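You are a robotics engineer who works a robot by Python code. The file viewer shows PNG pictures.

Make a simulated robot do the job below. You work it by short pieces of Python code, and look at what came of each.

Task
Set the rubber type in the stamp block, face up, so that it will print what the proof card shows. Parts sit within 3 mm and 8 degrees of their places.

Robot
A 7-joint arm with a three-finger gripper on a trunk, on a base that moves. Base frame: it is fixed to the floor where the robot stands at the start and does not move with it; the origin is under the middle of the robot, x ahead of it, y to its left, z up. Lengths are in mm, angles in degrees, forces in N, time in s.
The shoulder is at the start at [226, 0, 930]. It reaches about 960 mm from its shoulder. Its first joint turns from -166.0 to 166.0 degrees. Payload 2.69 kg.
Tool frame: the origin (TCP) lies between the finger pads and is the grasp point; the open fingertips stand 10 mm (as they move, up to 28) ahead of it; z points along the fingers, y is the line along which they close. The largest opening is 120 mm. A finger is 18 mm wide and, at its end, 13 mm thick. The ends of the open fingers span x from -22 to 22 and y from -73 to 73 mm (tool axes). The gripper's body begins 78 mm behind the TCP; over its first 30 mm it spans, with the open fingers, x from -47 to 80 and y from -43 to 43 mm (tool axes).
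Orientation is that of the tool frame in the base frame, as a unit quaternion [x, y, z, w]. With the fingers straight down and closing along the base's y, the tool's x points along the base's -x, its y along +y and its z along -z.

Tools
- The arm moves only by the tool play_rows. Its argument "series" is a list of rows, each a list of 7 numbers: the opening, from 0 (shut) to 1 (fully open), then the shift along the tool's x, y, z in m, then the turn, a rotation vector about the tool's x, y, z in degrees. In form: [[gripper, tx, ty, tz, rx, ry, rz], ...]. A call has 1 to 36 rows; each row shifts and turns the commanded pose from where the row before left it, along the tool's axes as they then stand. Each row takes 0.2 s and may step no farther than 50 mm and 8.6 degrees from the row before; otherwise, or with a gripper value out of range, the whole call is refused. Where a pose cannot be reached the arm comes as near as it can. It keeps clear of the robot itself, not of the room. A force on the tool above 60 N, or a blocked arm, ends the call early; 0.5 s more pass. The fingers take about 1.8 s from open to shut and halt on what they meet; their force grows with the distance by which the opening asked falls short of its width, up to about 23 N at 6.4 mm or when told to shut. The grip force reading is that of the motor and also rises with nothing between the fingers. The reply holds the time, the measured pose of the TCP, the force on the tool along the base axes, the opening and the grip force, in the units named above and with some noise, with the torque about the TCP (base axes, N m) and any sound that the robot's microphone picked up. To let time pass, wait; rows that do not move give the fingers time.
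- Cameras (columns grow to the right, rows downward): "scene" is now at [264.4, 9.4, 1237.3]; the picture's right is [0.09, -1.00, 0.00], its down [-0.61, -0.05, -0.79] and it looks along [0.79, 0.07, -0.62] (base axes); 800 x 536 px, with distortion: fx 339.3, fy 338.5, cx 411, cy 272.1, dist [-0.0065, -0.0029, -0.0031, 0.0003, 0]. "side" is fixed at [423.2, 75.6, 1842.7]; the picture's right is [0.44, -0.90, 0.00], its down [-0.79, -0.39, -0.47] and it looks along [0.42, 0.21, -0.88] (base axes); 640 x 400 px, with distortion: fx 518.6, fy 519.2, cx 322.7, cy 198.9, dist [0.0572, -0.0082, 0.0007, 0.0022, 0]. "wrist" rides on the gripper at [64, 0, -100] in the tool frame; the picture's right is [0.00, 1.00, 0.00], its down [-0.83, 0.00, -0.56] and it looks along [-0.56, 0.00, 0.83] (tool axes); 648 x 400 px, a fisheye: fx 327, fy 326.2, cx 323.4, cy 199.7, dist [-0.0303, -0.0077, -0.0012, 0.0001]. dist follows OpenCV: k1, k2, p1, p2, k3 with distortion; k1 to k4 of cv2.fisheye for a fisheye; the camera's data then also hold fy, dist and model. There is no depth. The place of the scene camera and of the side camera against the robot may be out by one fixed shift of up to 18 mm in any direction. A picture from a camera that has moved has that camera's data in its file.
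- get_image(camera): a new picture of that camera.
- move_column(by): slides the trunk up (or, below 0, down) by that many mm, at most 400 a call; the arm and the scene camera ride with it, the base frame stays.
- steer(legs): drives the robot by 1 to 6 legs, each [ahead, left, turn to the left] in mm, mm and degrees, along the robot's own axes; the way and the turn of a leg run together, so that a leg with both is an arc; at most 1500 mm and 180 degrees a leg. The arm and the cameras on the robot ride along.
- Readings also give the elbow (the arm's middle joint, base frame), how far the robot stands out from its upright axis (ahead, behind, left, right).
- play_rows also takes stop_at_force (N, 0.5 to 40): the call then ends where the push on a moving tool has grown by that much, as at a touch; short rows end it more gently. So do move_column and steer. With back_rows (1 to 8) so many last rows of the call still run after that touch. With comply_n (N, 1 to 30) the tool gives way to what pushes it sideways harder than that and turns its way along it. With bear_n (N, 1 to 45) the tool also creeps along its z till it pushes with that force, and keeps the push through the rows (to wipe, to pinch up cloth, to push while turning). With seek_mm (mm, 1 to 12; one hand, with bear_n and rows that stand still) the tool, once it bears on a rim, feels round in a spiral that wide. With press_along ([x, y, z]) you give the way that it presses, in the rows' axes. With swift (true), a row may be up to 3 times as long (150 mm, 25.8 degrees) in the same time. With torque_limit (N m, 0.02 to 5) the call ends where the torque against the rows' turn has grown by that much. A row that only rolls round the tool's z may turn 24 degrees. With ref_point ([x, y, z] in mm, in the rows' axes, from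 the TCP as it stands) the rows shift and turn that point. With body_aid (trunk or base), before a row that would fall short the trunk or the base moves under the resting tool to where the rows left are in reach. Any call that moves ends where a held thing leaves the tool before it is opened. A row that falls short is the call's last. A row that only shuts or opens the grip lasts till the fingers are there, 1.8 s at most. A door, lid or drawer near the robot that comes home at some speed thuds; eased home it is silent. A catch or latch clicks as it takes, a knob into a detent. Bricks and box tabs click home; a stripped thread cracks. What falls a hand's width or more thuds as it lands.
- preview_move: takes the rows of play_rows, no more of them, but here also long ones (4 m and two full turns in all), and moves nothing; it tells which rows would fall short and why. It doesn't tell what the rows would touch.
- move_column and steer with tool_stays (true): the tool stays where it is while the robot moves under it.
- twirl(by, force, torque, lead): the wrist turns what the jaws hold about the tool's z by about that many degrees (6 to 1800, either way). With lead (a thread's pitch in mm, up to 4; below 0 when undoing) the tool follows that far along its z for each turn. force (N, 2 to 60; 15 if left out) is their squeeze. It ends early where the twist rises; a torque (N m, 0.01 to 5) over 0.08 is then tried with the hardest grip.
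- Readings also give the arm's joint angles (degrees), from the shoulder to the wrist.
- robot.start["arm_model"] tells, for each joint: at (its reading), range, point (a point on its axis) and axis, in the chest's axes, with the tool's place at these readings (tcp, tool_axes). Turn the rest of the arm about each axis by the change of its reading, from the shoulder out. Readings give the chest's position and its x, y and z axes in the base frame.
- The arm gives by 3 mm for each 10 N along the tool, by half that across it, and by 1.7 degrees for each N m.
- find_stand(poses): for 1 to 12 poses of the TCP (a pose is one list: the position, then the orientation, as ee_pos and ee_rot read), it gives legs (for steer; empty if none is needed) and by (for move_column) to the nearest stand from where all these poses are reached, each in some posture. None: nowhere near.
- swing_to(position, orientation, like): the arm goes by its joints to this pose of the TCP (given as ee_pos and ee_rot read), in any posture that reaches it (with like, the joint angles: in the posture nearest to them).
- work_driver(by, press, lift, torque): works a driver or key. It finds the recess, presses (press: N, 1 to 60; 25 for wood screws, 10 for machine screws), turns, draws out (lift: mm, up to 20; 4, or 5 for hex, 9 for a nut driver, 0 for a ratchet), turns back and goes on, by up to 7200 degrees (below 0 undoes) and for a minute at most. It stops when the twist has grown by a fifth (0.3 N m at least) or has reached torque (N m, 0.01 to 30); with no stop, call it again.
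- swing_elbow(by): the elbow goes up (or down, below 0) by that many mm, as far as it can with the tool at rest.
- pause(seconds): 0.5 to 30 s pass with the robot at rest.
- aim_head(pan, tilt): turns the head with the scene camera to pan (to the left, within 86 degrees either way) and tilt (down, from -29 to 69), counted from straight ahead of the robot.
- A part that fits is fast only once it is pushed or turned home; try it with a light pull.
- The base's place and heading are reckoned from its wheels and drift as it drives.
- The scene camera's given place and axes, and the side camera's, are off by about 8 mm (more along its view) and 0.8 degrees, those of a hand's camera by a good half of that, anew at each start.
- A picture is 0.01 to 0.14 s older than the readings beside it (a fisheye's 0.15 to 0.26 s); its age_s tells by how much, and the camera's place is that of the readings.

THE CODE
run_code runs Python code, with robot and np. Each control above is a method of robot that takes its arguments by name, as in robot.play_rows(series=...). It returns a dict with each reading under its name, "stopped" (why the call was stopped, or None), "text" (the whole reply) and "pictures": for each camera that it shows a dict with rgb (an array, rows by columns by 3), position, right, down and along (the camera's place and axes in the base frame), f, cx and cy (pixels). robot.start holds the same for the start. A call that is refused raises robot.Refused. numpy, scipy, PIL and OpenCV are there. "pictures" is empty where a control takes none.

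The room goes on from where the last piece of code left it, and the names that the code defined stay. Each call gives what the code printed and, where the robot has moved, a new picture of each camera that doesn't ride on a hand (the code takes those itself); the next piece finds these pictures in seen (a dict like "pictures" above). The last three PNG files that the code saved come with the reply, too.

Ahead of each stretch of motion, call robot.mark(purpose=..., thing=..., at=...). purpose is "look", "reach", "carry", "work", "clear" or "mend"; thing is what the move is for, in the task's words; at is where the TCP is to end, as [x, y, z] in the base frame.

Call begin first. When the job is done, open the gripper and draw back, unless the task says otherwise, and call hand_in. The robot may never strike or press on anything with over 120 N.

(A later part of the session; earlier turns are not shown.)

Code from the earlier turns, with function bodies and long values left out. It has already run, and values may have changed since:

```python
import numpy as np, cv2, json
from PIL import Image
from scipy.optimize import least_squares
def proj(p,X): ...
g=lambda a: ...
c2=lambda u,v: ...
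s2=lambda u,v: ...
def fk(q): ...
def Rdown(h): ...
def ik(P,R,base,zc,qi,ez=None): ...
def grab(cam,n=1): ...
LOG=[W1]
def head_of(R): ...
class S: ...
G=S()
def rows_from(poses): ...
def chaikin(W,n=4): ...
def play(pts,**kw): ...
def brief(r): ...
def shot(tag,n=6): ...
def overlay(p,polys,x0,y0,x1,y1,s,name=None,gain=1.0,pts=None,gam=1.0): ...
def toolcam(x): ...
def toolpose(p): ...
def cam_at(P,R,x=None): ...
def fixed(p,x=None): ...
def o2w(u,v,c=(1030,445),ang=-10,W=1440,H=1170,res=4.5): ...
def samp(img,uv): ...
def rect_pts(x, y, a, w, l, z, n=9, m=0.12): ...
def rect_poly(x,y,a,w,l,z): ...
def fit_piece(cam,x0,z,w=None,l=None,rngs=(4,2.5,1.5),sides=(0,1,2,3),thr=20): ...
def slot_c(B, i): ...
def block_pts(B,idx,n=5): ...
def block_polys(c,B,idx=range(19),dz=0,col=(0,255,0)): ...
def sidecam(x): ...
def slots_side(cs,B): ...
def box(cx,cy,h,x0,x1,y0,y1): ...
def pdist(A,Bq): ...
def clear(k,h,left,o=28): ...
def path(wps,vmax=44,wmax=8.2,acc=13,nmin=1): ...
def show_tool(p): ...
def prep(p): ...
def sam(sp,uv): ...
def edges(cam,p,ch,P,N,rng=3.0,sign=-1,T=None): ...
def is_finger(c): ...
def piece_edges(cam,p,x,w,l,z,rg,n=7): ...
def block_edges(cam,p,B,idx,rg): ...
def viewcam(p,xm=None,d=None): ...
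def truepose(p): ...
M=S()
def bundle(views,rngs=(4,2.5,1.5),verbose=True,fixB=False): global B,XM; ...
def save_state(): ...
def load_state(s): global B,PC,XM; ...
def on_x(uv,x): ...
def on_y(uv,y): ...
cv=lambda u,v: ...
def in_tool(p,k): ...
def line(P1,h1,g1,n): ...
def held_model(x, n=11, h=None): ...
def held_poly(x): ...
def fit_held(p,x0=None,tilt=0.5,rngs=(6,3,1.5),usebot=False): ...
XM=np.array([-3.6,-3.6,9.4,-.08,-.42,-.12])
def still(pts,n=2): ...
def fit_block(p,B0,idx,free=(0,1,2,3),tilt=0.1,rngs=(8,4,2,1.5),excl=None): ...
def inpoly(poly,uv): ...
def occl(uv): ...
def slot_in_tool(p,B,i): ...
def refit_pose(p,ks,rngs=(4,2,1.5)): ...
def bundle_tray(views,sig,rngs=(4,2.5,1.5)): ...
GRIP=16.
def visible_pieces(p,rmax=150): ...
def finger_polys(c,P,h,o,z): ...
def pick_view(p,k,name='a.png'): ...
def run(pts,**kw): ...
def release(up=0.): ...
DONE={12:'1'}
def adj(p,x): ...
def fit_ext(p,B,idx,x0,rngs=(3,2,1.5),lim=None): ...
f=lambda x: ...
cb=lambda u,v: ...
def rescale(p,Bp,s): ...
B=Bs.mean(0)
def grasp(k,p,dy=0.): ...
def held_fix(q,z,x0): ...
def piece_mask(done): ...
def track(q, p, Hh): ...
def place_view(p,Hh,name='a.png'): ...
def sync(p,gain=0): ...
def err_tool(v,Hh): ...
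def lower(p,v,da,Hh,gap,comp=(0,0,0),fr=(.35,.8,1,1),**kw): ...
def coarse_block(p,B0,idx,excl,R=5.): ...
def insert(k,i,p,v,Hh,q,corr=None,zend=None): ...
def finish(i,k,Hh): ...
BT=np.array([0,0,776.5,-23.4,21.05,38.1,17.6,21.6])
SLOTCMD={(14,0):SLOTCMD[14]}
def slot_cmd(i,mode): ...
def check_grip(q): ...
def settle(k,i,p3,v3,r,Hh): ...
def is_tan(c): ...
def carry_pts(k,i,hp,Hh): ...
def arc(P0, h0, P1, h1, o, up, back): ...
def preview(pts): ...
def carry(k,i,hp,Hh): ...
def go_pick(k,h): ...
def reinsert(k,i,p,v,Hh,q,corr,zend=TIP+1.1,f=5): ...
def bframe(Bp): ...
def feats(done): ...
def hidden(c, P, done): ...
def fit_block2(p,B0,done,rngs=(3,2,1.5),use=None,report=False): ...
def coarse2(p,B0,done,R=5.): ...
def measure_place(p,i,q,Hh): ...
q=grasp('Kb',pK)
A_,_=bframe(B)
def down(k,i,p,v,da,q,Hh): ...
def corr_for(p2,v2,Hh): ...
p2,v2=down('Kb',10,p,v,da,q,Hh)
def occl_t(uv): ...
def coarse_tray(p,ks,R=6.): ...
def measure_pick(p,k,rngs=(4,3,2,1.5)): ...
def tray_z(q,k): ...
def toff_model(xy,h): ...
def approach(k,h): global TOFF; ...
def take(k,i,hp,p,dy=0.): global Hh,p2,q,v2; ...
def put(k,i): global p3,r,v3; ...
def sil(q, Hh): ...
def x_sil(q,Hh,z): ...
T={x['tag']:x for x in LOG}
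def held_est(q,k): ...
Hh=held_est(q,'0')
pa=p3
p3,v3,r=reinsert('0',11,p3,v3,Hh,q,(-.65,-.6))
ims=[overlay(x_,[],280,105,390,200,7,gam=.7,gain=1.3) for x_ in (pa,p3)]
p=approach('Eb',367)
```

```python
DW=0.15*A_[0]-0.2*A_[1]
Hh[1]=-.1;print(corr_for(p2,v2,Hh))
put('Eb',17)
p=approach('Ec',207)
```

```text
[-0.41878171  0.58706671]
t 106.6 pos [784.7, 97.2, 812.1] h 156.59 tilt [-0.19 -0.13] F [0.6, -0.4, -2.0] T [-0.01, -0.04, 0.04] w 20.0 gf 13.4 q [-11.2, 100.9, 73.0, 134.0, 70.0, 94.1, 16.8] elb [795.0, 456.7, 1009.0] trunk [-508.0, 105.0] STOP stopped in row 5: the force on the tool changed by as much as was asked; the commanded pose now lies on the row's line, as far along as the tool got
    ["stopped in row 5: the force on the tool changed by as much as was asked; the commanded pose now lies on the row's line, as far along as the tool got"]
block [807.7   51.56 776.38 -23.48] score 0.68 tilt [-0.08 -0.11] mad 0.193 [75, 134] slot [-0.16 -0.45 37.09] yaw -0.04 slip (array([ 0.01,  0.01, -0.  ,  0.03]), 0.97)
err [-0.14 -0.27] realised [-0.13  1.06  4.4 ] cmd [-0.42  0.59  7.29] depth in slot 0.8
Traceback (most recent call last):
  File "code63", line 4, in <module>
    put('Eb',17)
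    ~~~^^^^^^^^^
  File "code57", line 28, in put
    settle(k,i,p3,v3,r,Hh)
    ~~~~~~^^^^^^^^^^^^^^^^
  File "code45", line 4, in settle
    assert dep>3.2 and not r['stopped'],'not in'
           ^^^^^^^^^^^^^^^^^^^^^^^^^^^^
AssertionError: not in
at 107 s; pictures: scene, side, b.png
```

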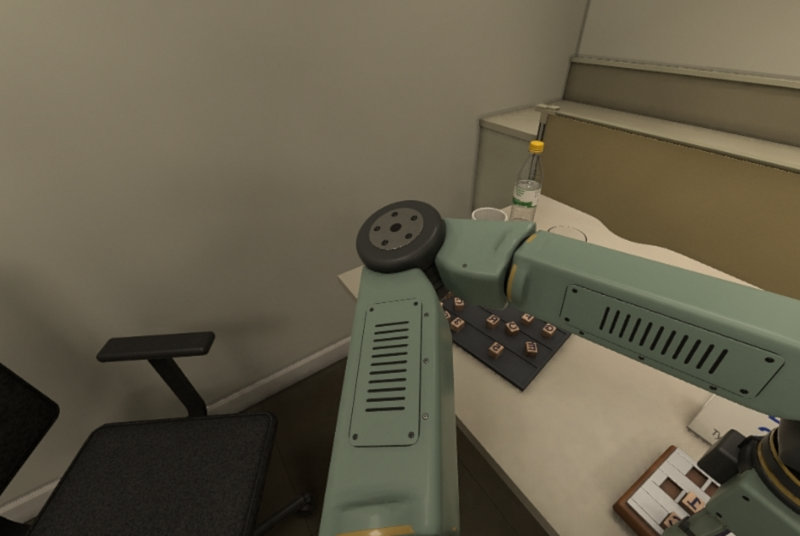

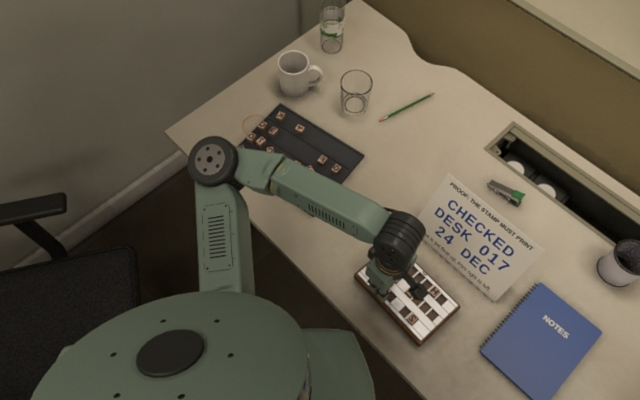

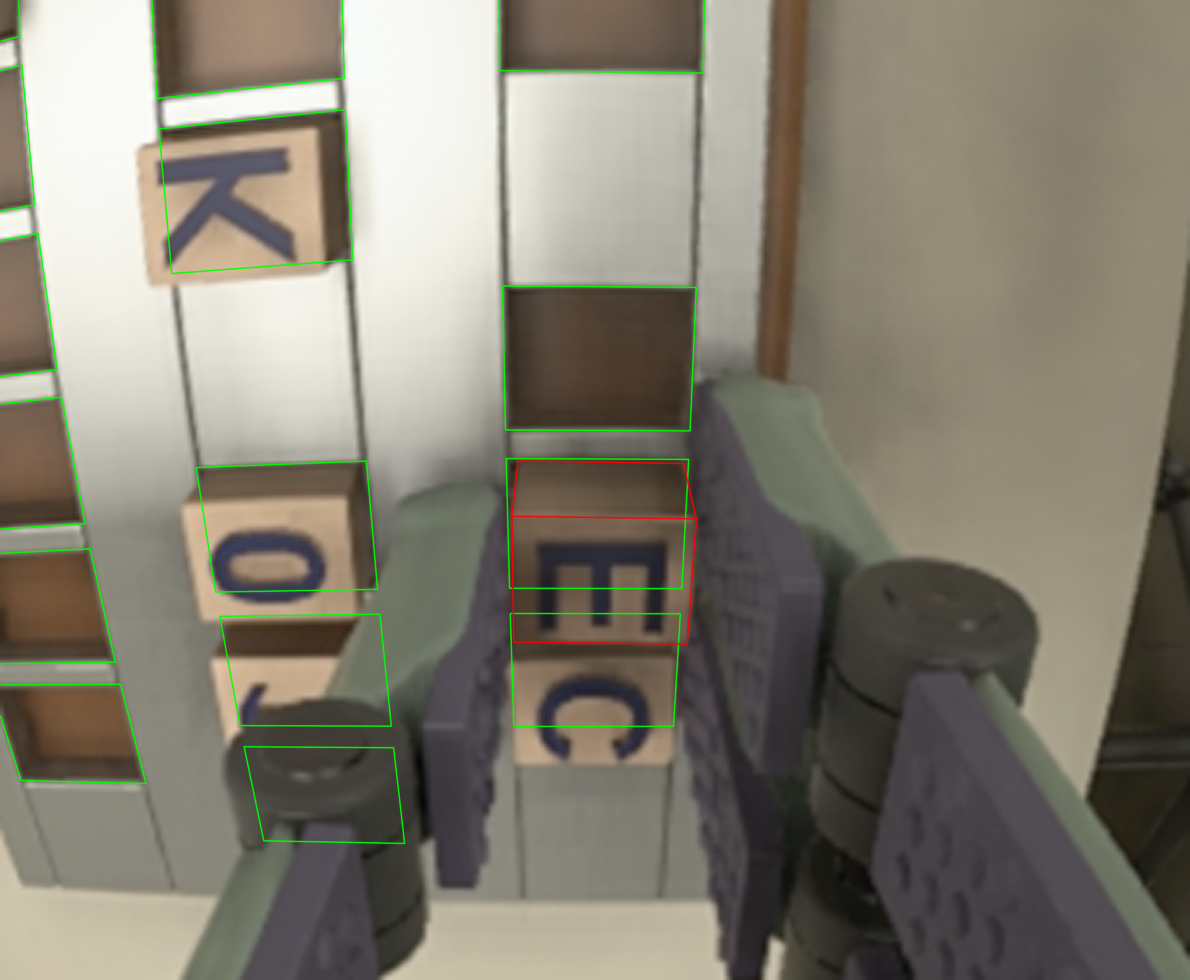

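```python
def seated(p,i,so=9.0,rngs=(3,2,1.5),free_z=False):
    c=viewcam(p);Bp=p['B'];A,o=bframe(Bp)
    if 'rb' not in p:
        g_=p['rgb'][...,0]-p['rgb'][...,2];p['rb']={'rgb':np.dstack([g_,p['rgb'][...,0],p['rgb'][...,2]])}
    x=np.array([0,0,0,so]);par=lambda x:(*(slot_c(Bp,i)+(x[:2]@A)[:2]),Bp[3]+x[2],M.w,M.l,Bp[2]+x[3])
    for rg in rngs:
        P,N,sd=rect_pts(*par(x),9);e,n,stn,ci,co=edges(c,p['rb'],0,P,N,rg)
        uv=proj(c,P);ok=(stn>4)&(ci[:,0]>30)&(ci[:,1]>110)&~occl(uv)
        if ok.sum()<14:return None
        f=lambda x:np.r_[np.sum((proj(c,rect_pts(*par(x),9)[0])-e)*n,1)[ok]/.25,(x[3]-so)/(5 if free_z else .01),x[:2]/2]
        s=least_squares(f,x,loss='soft_l1');x=s.x
    return x,[int((ok&(sd==j)).sum()) for j in range(4)]
done_at={}
order=list(DONE);names=[DONE[i] for i in order]
for pp in LOG:
    if 'B' not in pp or not pp['tag'].startswith(('hov','low')):continue
    k=pp['tag'].split('_')[1];dn=order[:names.index(k)] if k in names else order
    if not dn:continue
    B0=pp['B'].copy();B0[4:]=B[4:];pp['B']=fit_block2(pp,B0,dn)[0]
    for i in dn:
        s_=seated(pp,i)
        if s_ is not None and min(s_[1])>2:
            c=viewcam(pp);A,o=bframe(pp['B']);dv=(np.r_[slot_c(pp['B'],i),pp['B'][2]+9]-c['position']);print(pp['tag'],DONE[i],'right,up,yaw',s_[0][:3].round(2),s_[1],'view slope',(A@dv/-dv[2]).round(2),'free z',seated(pp,i,free_z=True)[0].round(2))
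```

```text
hov_H 2 right,up,yaw [-0.35 -0.56  0.83] [9, 9, 9, 9] view slope [-0.36 -0.63] free z [ 0.61  1.08  0.84 11.63]
low_H 2 right,up,yaw [-0.48 -0.52  0.41] [9, 9, 9, 9] view slope [-0.41 -0.66] free z [ 0.55  1.13  0.26 11.57]
hov_0 1 right,up,yaw [0.04 0.13 0.09] [6, 4, 9, 9] view slope [0.3  0.01] free z [-0.55  0.17 -0.1  11.15]
hov_0 Cc right,up,yaw [-0.04  0.39  0.71] [9, 9, 9, 9] view slope [ 0.3  -0.28] free z [-0.6   0.89  0.63 10.87]
low_0 1 right,up,yaw [ 0.1  -0.06  0.02] [4, 6, 9, 9] view slope [0.32 0.02] free z [-0.55  0.05 -0.21 11.13]
low_0 Cc right,up,yaw [-0.23  0.28  0.29] [9, 9, 9, 9] view slope [ 0.32 -0.29] free z [-0.68  0.72  0.36 10.45]
hov_Eb Kb right,up,yaw [-0.24  0.42 -0.34] [9, 9, 9, 9] view slope [-0.12  0.25] free z [ 0.11 -0.26 -0.27 11.8 ]
hov_Eb 0 right,up,yaw [0.06 0.18 0.05] [9, 9, 6, 8] view slope [-0.44  0.25] free z [ 1.31 -0.66  0.63 11.92]
low_Eb Kb right,up,yaw [-0.27  0.39  0.08] [9, 9, 9, 9] view slope [-0.14  0.28] free z [ 0.01 -0.16  0.11 11.03]
low_Eb 0 right,up,yaw [0.12 0.13 0.4 ] [9, 9, 6, 8] view slope [-0.49  0.28] free z [ 1.27 -0.62  0.93 11.44]
at 107 s; pictures: none, as the robot has not moved
```

```python
r0=robot.pause(seconds=1.0);brief(r0)
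pb=shot('stuck_Eb',8);vb=measure_place(pb,17,q,Hh)[0]
ims=[overlay(x_,[],285,112,380,165,8,gam=.7,gain=1.5) for x_ in (p2,pb,T['low_H'],T['in_H'])];Image.fromarray(np.vstack([np.hstack(ims[:2]),np.hstack(ims[2:])])).save('a.png')
```

```text
t 107.6 pos [784.7, 97.2, 812.2] h 156.59 tilt [-0.19 -0.13] F [0.1, -1.1, -0.1] T [0.0, -0.01, -0.01] w 20.0 gf 12.8 q [-11.2, 100.9, 73.0, 134.0, 70.0, 94.1, 16.8] elb [793.7, 454.3, 1011.5] trunk [-508.0, 105.0]  
    ['mean force: [-0.19, -0.38, -0.39]']
block [807.69  51.64 776.3  -23.51] score 0.68 tilt [-0.01 -0.05] mad 0.194 [75, 133] slot [-0.2  -0.48 37.28] yaw -0.06 slip (array([-0.  ,  0.02,  0.01,  0.06]), 0.98)
at 108 s; pictures: scene, side, a.png
```

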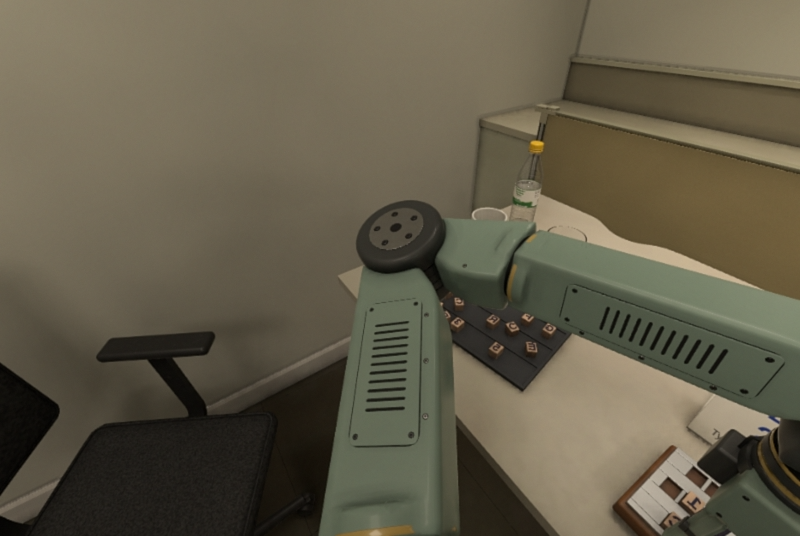

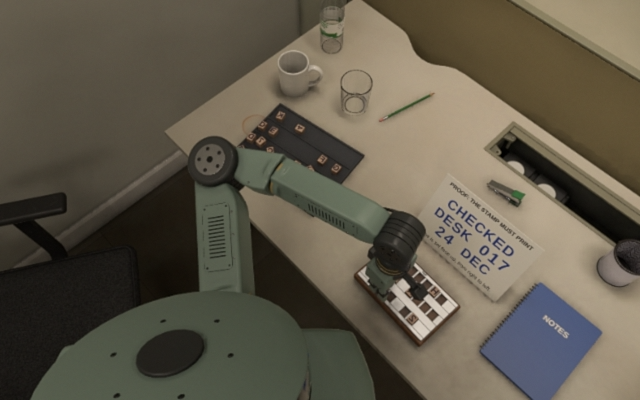

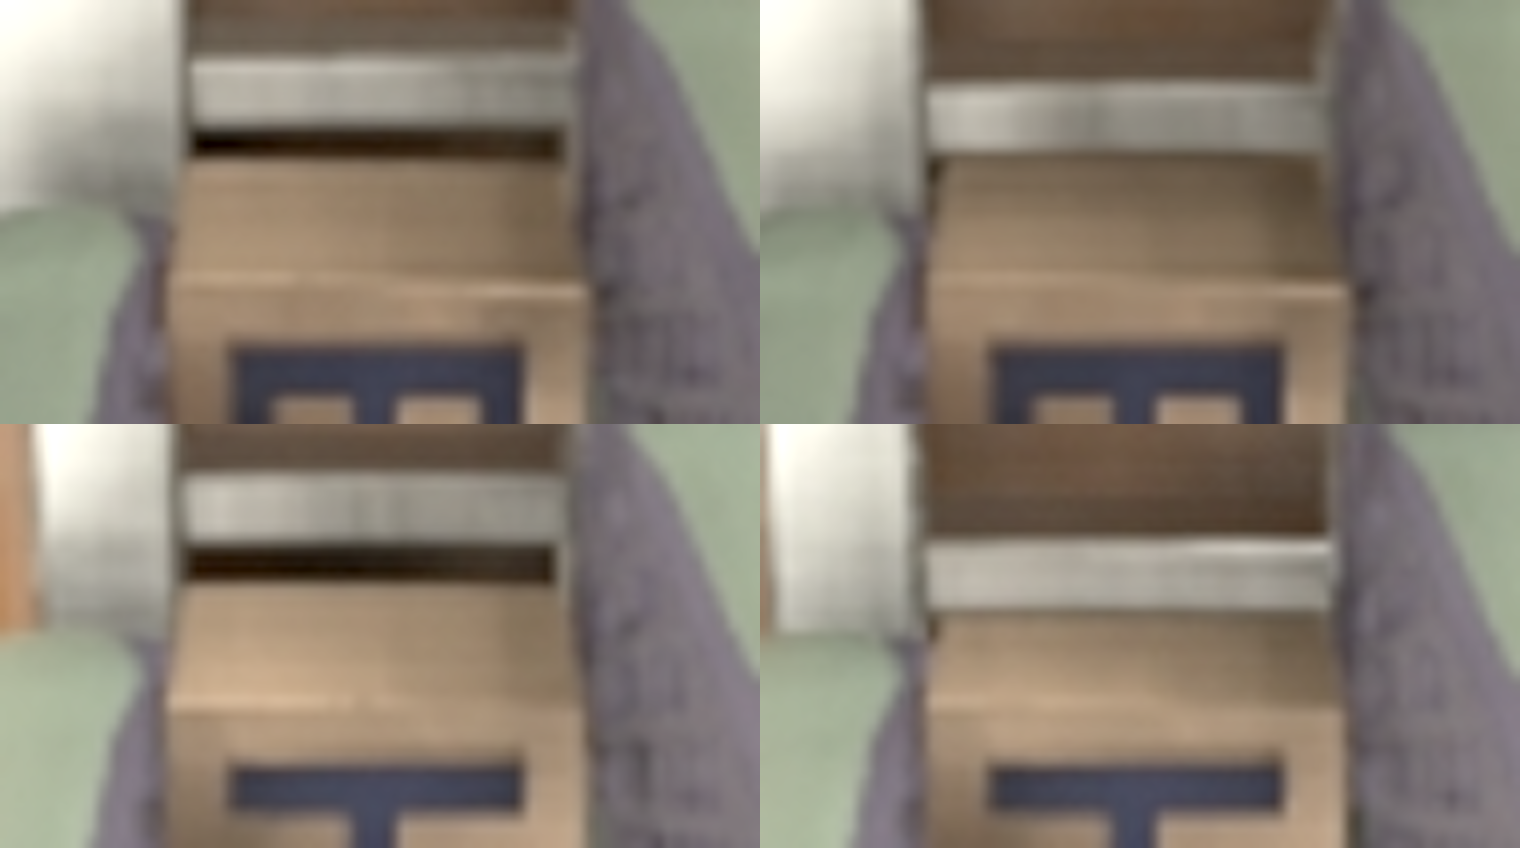

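```python
p3,v3,r=reinsert('Eb',17,pb,vb,Hh,q,(-.15,-.5))
place_view(p3,Hh,'b.png')
```

```text
t 109.1 pos [785.2, 97.1, 812.4] h 156.59 tilt [-0.22 -0.28] F [1.1, -0.9, -0.7] T [-0.02, 0.02, 0.02] w 20.0 gf 13.9 q [-11.2, 100.9, 73.0, 133.9, 70.0, 94.1, 16.9] elb [793.0, 461.8, 1009.6] trunk [-508.0, 105.0] STOP stopped in row 5: the force on the tool changed by as much as was asked; the commanded pose now lies on the row's line, as far along as the tool got
    ["stopped in row 5: the force on the tool changed by as much as was asked; the commanded pose now lies on the row's line, as far along as the tool got"]
block [807.65  51.76 776.4  -23.49] score 0.69 tilt [ 0.   -0.05] mad 0.187 [75, 133] slot [-0.21  0.03 37.41] yaw -0.06 slip (array([0.  , 0.01, 0.01, 0.01]), 0.98)
err [-0.2   0.21] realised [ 0.01 -0.51 -0.14] cmd [-0.15 -0.5   3.08] depth in slot 0.5
at 109 s; pictures: scene, side, b.png
```

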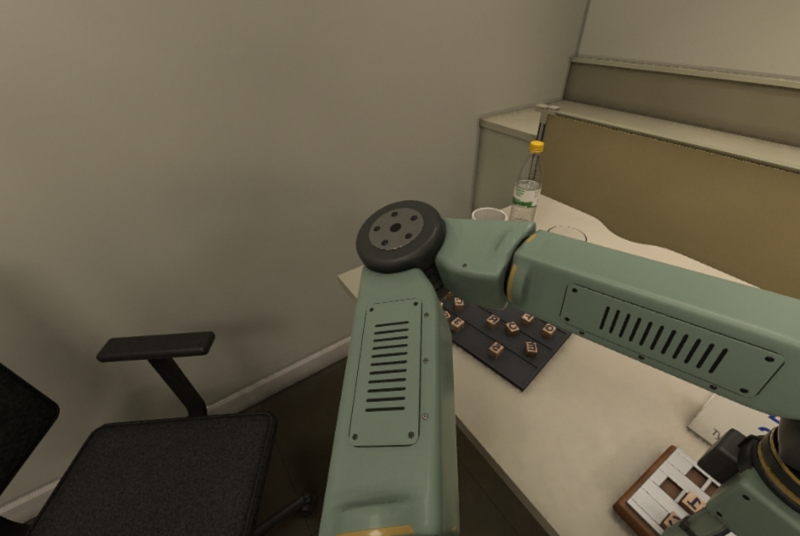

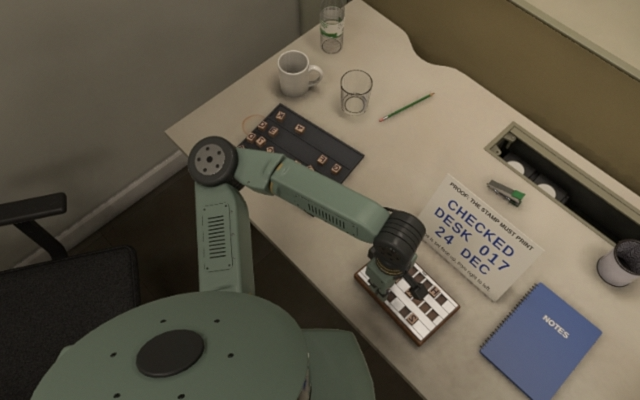

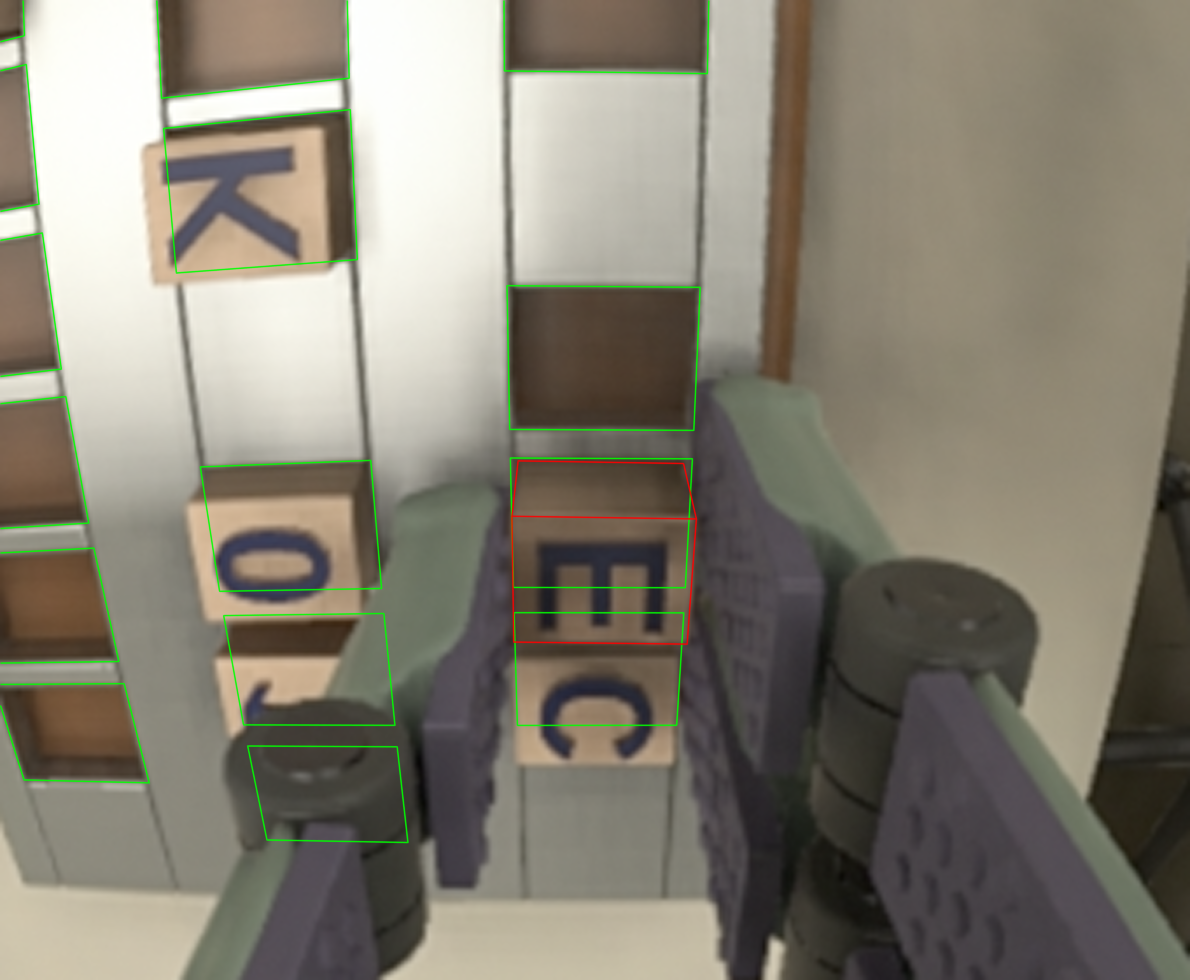

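```python
robot.mark(purpose="mend",thing="rubber type E",at=[785,97,810])
r=play(still(np.array([np.r_[G.P,G.h,GRIP]]),3),bear_n=6);brief(r)
rs=[robot.pause(seconds=.5) for i in range(8)]
F=np.mean([x['wrist_force'] for x in rs],0);Tq=np.mean([x['ft_torque'] for x in rs]+[r['ft_torque']],0);print(F,Tq)
pb=shot('press_Eb',6);vb=measure_place(pb,17,q,Hh)[0];Pt,Rt=truepose(pb)
Ft,Tt=Rt.T@F,Rt.T@Tq*1000;print('tool F',Ft.round(2),'T',Tt.round(1))
for z in (28,38): print(z,'x',(z*Ft[0]-Tt[1])/Ft[2],'y',(Tt[0]+z*Ft[1])/Ft[2])
_=overlay(pb,[],270,95,400,235,8,'a.png',gam=.7,gain=1.3)
```

```text
t 110.2 pos [786.2, 96.9, 809.7] h 156.58 tilt [-0.45 -0.16] F [-0.8, -1.6, 2.0] T [-0.02, 0.06, 0.03] w 20.0 gf 12.9 q [-11.3, 100.7, 73.5, 134.0, 70.4, 93.9, 16.9] elb [793.3, 456.3, 1007.5] trunk [-508.0, 105.0]  
    ['mean force: [-1.42, -1.57, 1.79]']
[-1.625  -1.9125  1.35  ] [-0.04        0.05        0.03333333]
block [807.29  51.97 776.61 -23.53] score 0.68 tilt [-0.19 -0.02] mad 0.18 [76, 131] slot [ 0.08  0.19 33.46] yaw -0.06 slip (array([0.01, 0.01, 0.01, 0.01]), 0.98)
tool F [ 2.41  0.73 -1.33] T [-29.7  56.7 -33.4]
28 x -8.146817261212254 y 6.858404379877521
38 x -26.31952411201095 y 1.326478431439941
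at 114 s; pictures: scene, side, a.png
```

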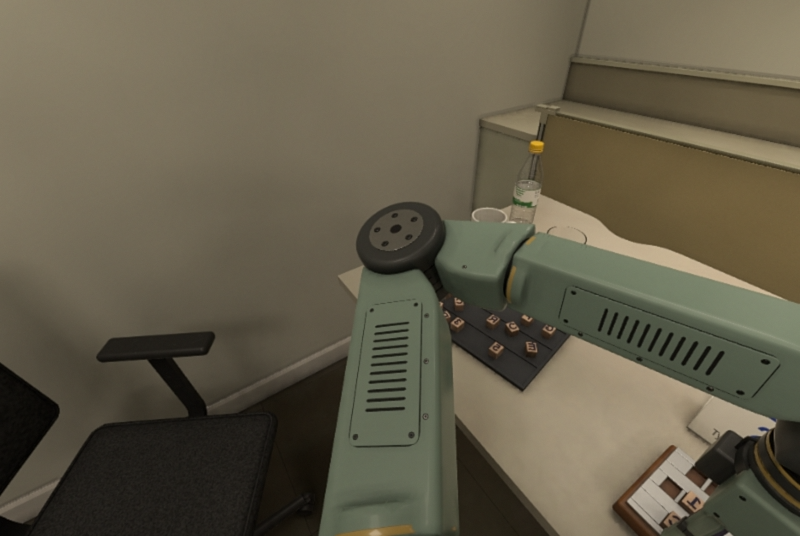

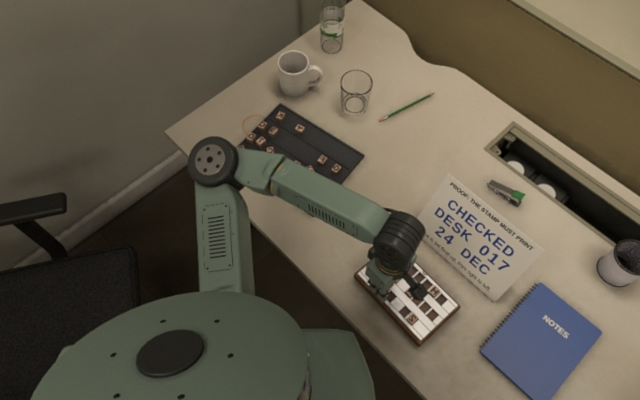

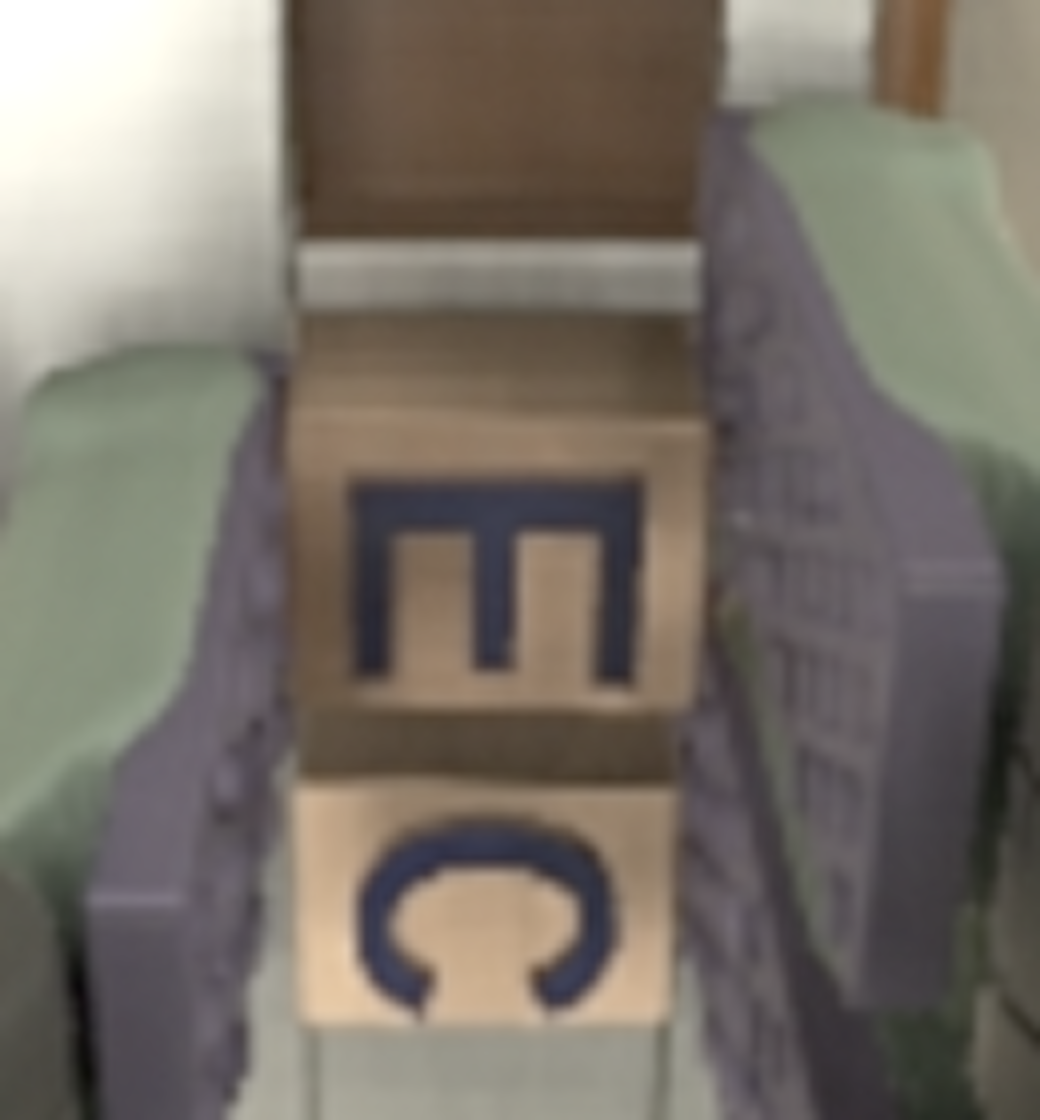

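```python
G.P[2]-=37.41-33.46+.3
XOFF=np.array([-0.1,-0.05])
def insert(k,i,p,v,Hh,q,corr=None,zend=None):
    Pt,Rt=truepose(p);e=err_tool(v,Hh) if corr is None else np.array(corr,float)
    dW=Rt@np.r_[e,0];dW[2]=0;D=v[2]-zend;gap=v[2]-Hh[2]-M.h
    P0=G.P.copy();zs=[min(.6,gap*.3),gap*.7]+list(np.linspace(gap*.7,D,4)[1:]+[.2,.4,0]);fr=[.9,1,1,1,1]
    pts=np.array([np.r_[P0+dW*f-[0,0,z],G.h,GRIP] for z,f in zip(zs,fr)])
    robot.mark(purpose="carry",thing="rubber type "+k[0],at=[float(a) for a in pts[-1][:3]])
    r=play(still(pts,2),stop_at_force=9);brief(r)
    p3=shot('in_'+k,3);v3,da3,e3,n3,tr=measure_place(p3,i,q,Hh);print('err',err_tool(v3,Hh).round(2),'realised',(v-v3).round(2),'cmd',np.r_[e,D].round(2),'depth in slot %.1f'%(Hh[2]+M.h-v3[2]))
    if r['stopped']: G.P[2]=P0[2]-(v[2]-v3[2])
    return p3,v3,r
_he=held_est
def held_est(q,k):
    Hn=_he(q,k);Hn[1]=.5*Hn[1]-.045;return Hn
settle('Eb',17,pb,vb,r,Hh)
pr=shot('rel_Eb',3);_=overlay(pr,[],270,95,400,235,6,'b.png',gam=.7,gain=1.3)
print({k:(v-np.r_[slot_c(BT,k[0]),0]).round(1) for k,v in SLOTCMD.items()})
p=approach('Ec',207)
```

```text
t 114.8 pos [785.6, 96.5, 809.3] h 156.59 tilt [-0.06  0.1 ] F [-0.6, -0.1, -0.1] T [0.0, -0.02, -0.02] w 24.3 gf 0.1 q [-11.1, 100.9, 73.6, 134.2, 70.7, 93.9, 16.6] elb [794.4, 456.5, 1009.8] trunk [-508.0, 105.0]  
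    ['mean force: [-0.88, -0.87, 0.58]']
{(14, 0): array([806.9,  53.1, 776.5]), (1, 0): array([807.4,  53.4, 776.4]), (18, 1): array([804.9,  51.3, 776.6]), (10, 1): array([805.4,  50.6, 776.8]), (11, 1): array([805.1,  50.3, 776.3]), (17, 0): array([806.4,  53.8, 775.1])}
12 rows; every row is in reach
t 117.7 pos [960.3, 325.9, 808.4] h 206.66 tilt [-0.16 -0.04] F [0.0, 0.6, 0.4] T [0.0, 0.01, -0.01] w 24.3 gf 0.0 q [-35.9, 100.9, 81.0, 108.9, 76.6, 94.9, 17.3] elb [687.7, 559.1, 1005.1] trunk [-508.0, 105.0]  
    ['mean force: [0.1, -0.02, -0.14]']
Ec in tool [ 0.19  0.01 40.33] yaw -0.32 edges [9, 9, 9, 9] mad 0.18 score 0.69 d [-0.51 -1.22  0.98  0.05 -0.09 -0.01] seen ['Ec', 'F', 'R', '5', 'Cb', 'G'] moved {}
toff [1.56 0.79]
room []
at 118 s; pictures: scene, side, b.png, a.png
```

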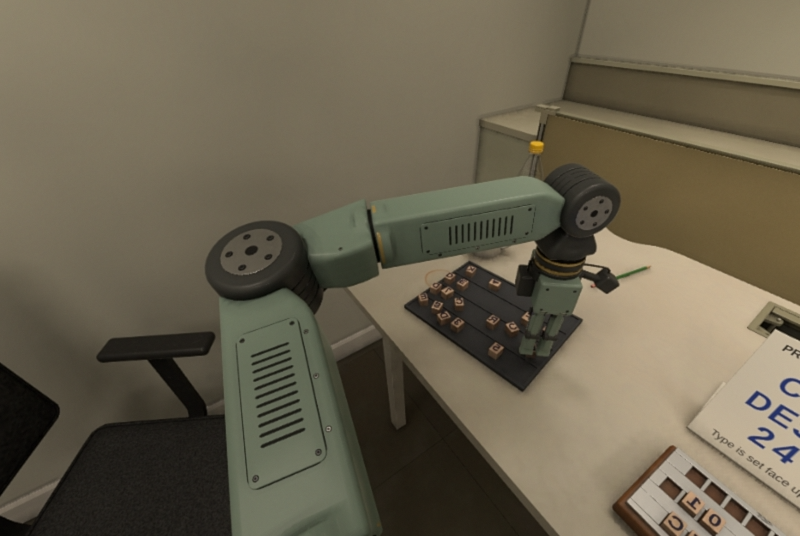

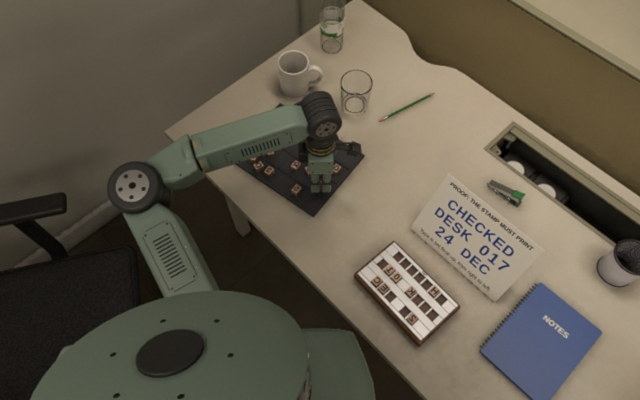

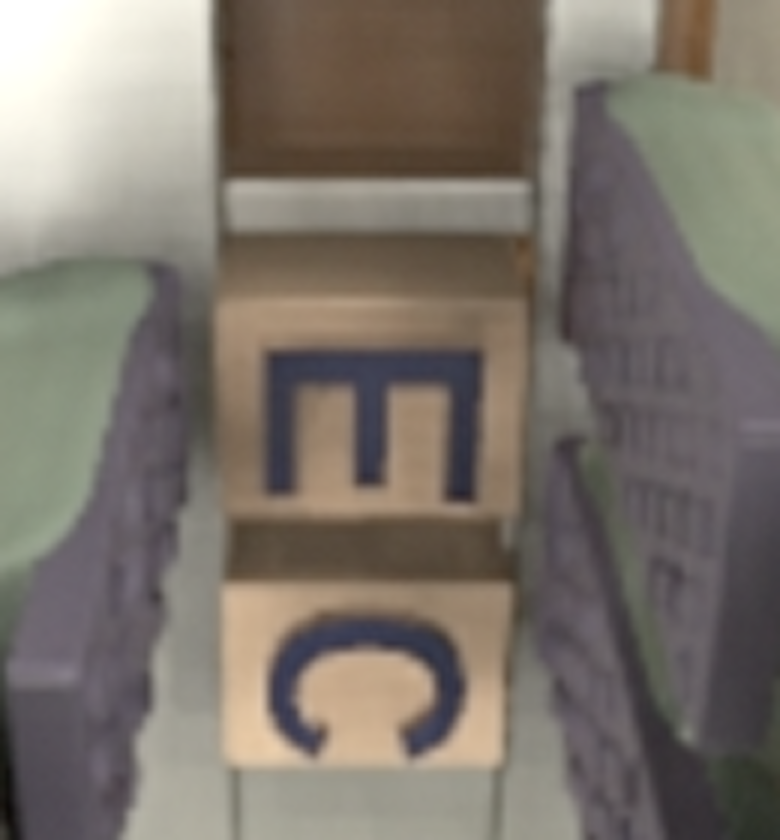

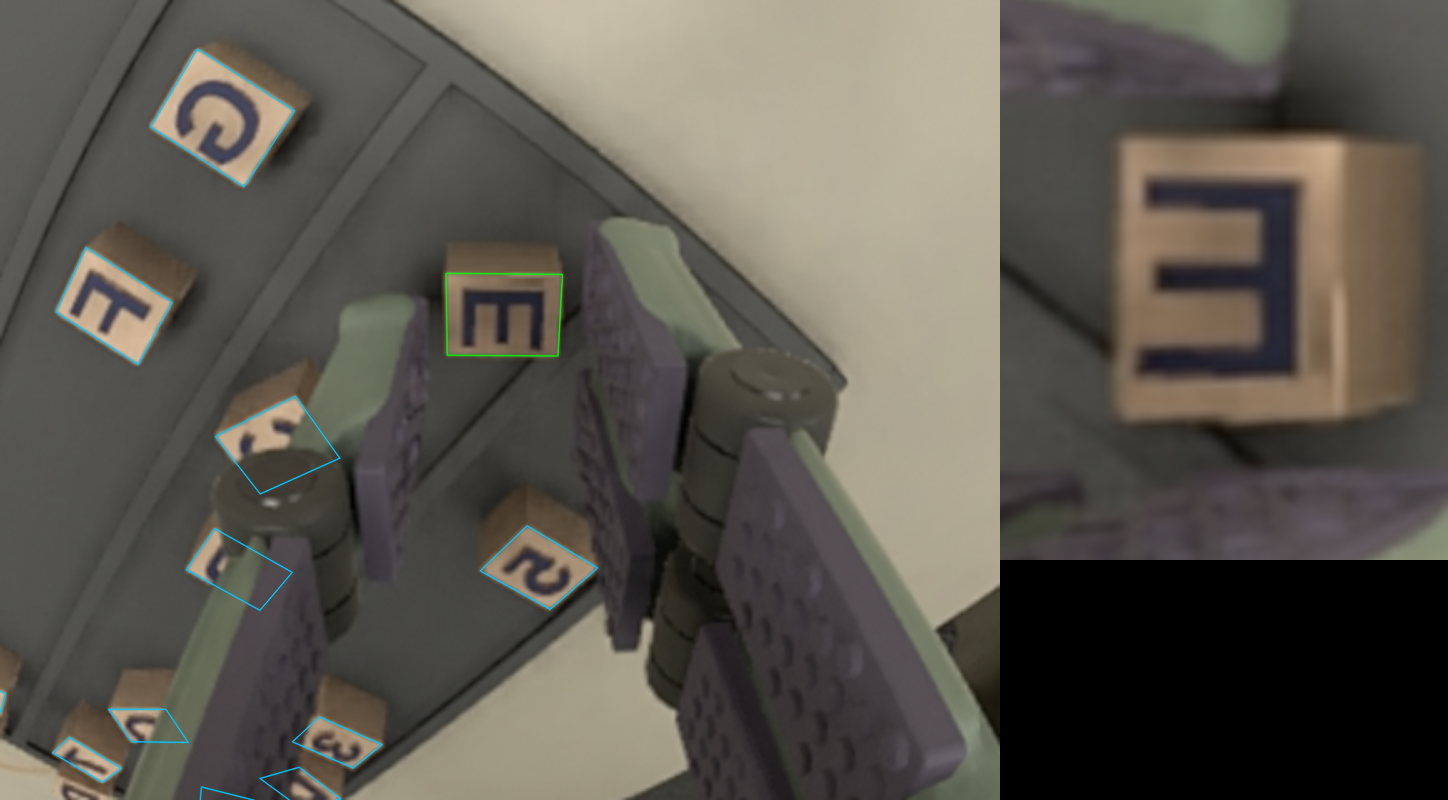

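```python
G.P[2]+=.9;SLOTCMD[(17,0)][2]=776.4
take('Ec',5,156,p)
```

```text
t 119.7 pos [959.6, 328.4, 791.2] h 206.82 tilt [-0.16 -0.04] F [0.5, 0.4, -0.4] T [-0.01, -0.01, -0.03] w 20.4 gf 13.9 q [-36.0, 99.7, 82.7, 109.7, 78.2, 93.6, 17.1] elb [685.9, 568.1, 994.3] trunk [-508.0, 105.0]  
    ['mean force: [-0.1, -0.03, 0.05]']
held [ 0.08  0.06 23.08 -0.   -0.    0.19] 0.178 [11, 11, 11, 11] [(-0.97, 6), (1.81, 1)]
z by size 23.08 by tray 22.888990396078043 x by fit 0.15, by outline [-0.42  0.06]
[-0.18 -0.02 22.96 -0.   -0.    0.19]
12 rows; every row is in reach
t 122.6 pos [861.2, 76.7, 827.5] h 156.90 tilt [-0.06 -0.32] F [0.7, 0.4, -0.4] T [-0.01, 0.01, 0.01] w 20.4 gf 13.2 q [-7.3, 104.0, 76.9, 119.7, 71.2, 93.8, 27.0] elb [803.7, 433.9, 1025.4] trunk [-508.0, 105.0]  
    ['mean force: [-0.18, 0.33, -0.4]']
block [805.34  51.22 774.2  -23.35] score 0.75 tilt [-0.   -0.01] mad 0.177 [55, 116] slot [ 1.91  1.43 51.81] yaw -0.27 slip (array([-0.05,  0.31,  0.28,  0.02]), 0.96)
err [2.19 1.5 ]
t 123.9 pos [859.8, 76.3, 817.7] h 156.33 tilt [-0.23 -0.28] F [0.8, 0.5, 0.5] T [-0.01, 0.02, -0.01] w 20.4 gf 13.4 q [-7.2, 103.4, 78.0, 120.4, 72.2, 93.0, 27.0] elb [804.7, 432.6, 1021.4] trunk [-508.0, 105.0]  
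    ['mean force: [0.48, -0.06, 0.1]']
block [805.09  52.41 777.25 -23.75] score 0.74 tilt [-0.21  0.07] mad 0.142 [55, 111] slot [ 0.1   0.11 41.68] yaw -0.14 slip (array([-0.04,  0.28, -0.26, -0.04]), 0.97)
err [0.38 0.18] realised [ 1.82  1.32 10.13]
corr [ 0.22 -0.02]
at 124 s; pictures: scene, side, b.png
```

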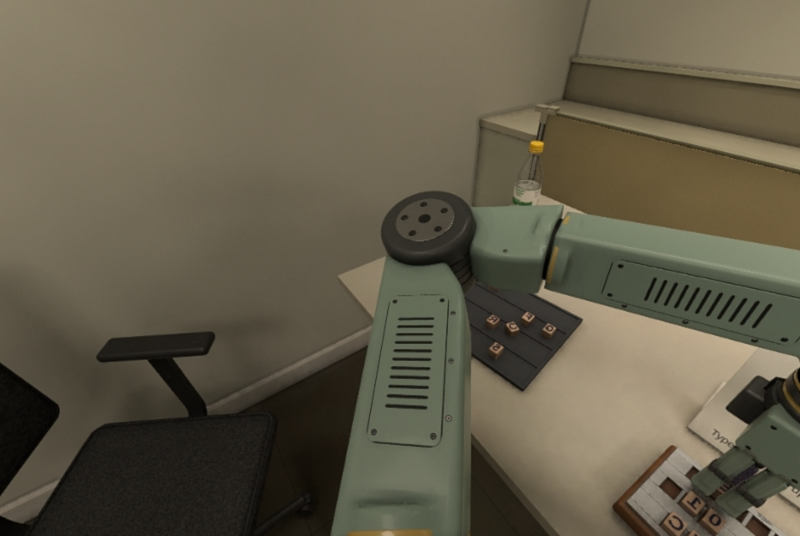

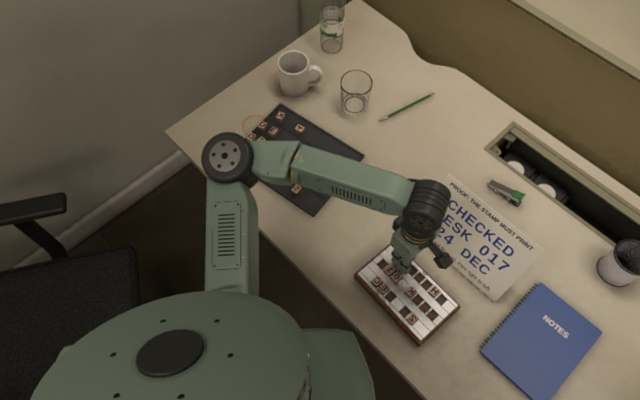

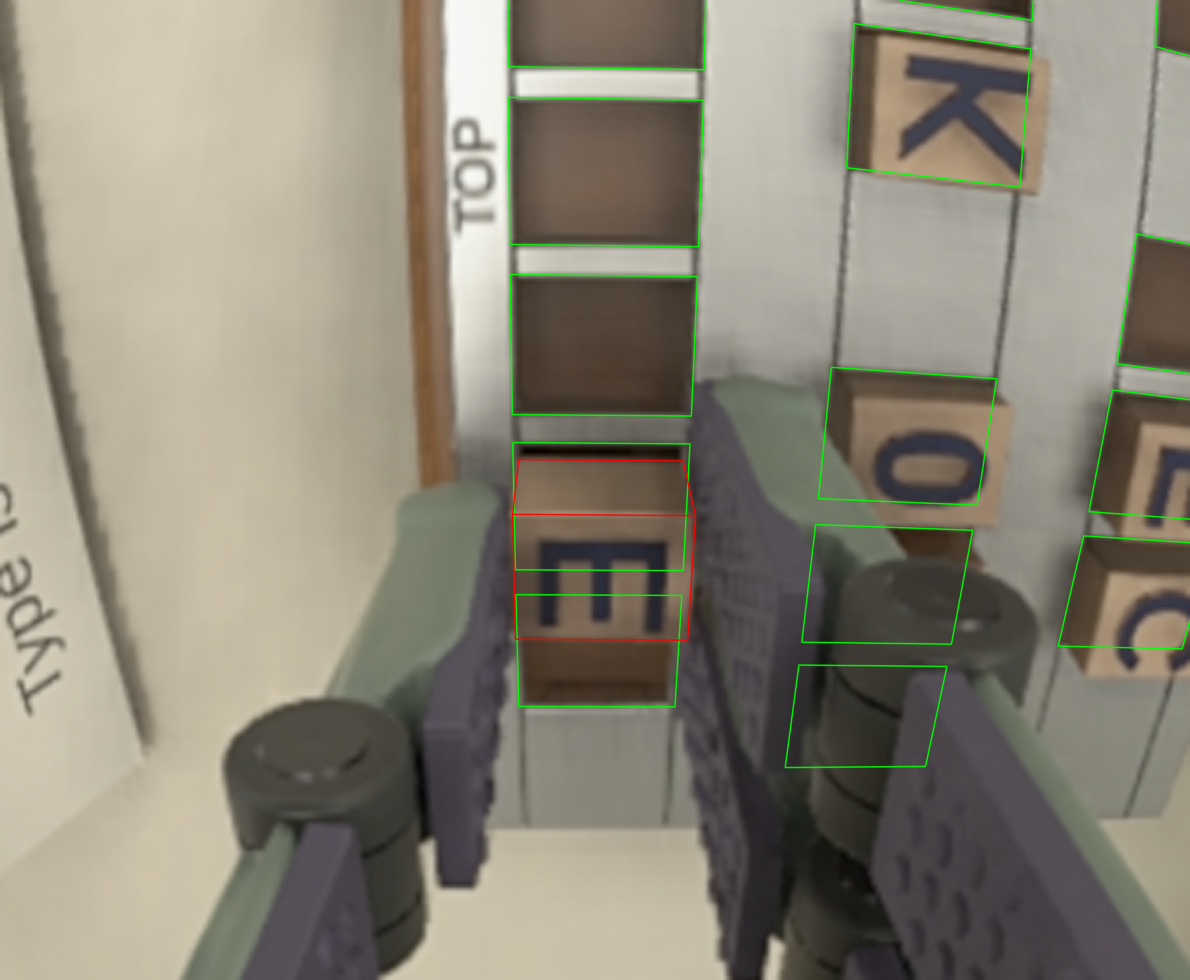

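```python
Hh[0]-=.12
put('Ec',5)
p=approach('Dc',147)
```

```text
t 125.5 pos [859.6, 75.3, 811.2] h 156.33 tilt [-0.23 -0.28] F [-0.4, 1.4, -0.2] T [0.03, 0.0, -0.01] w 19.8 gf 12.8 q [-7.1, 103.0, 78.9, 120.8, 73.0, 92.5, 26.7] elb [806.1, 433.2, 1018.1] trunk [-508.0, 105.0]  
    ['mean force: [0.0, 0.99, 0.58]']
block [805.95  53.31 776.22 -23.44] score 0.73 tilt [-0.08  0.02] mad 0.178 [50, 113] slot [-0.34  0.16 34.8 ] yaw 0.08 slip (array([-0.09,  0.42, -0.95, -0.02]), 0.97)
err [0.06 0.23] realised [ 0.44 -0.05  6.87] cmd [ 0.34 -0.02  7.48] depth in slot 4.2
t 126.1 pos [859.6, 75.2, 811.2] h 156.33 tilt [-0.23 -0.28] F [-0.1, -0.1, 0.7] T [-0.01, -0.01, 0.01] w 24.5 gf 0.0 q [-7.1, 103.0, 78.9, 120.8, 73.0, 92.5, 26.7] elb [806.1, 433.2, 1018.1] trunk [-508.0, 105.0]  
    ['mean force: [-0.61, 0.02, 0.11]']
15 rows; every row is in reach
t 129.6 pos [943.5, 488.9, 805.7] h 147.49 tilt [-0.25 -0.27] F [1.0, 0.2, 0.0] T [0.0, 0.02, 0.0] w 24.5 gf 0.0 q [-50.6, 100.9, 82.8, 101.0, 77.6, 95.1, 99.3] elb [601.8, 598.7, 1002.6] trunk [-508.0, 105.0]  
    ['mean force: [-0.11, -0.02, -0.13]']
Dc in tool [ 0.17  0.36 38.44] yaw 0.16 edges [6, 9, 9, 9] mad 0.18 score 0.52 d [-2.31  2.47  0.38 -0.1  -0.05 -0.02] seen ['Dc', '3', 'F', 'R', 'Ed', 'S', 'Db', 'Ca'] moved {'Ed': [-1.1, 4.1, -0.9]}
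toff [ 2.88 -2.54]
room [(np.float64(3.5), 'S')]
at 130 s; pictures: scene, side, b.png, a.png
```

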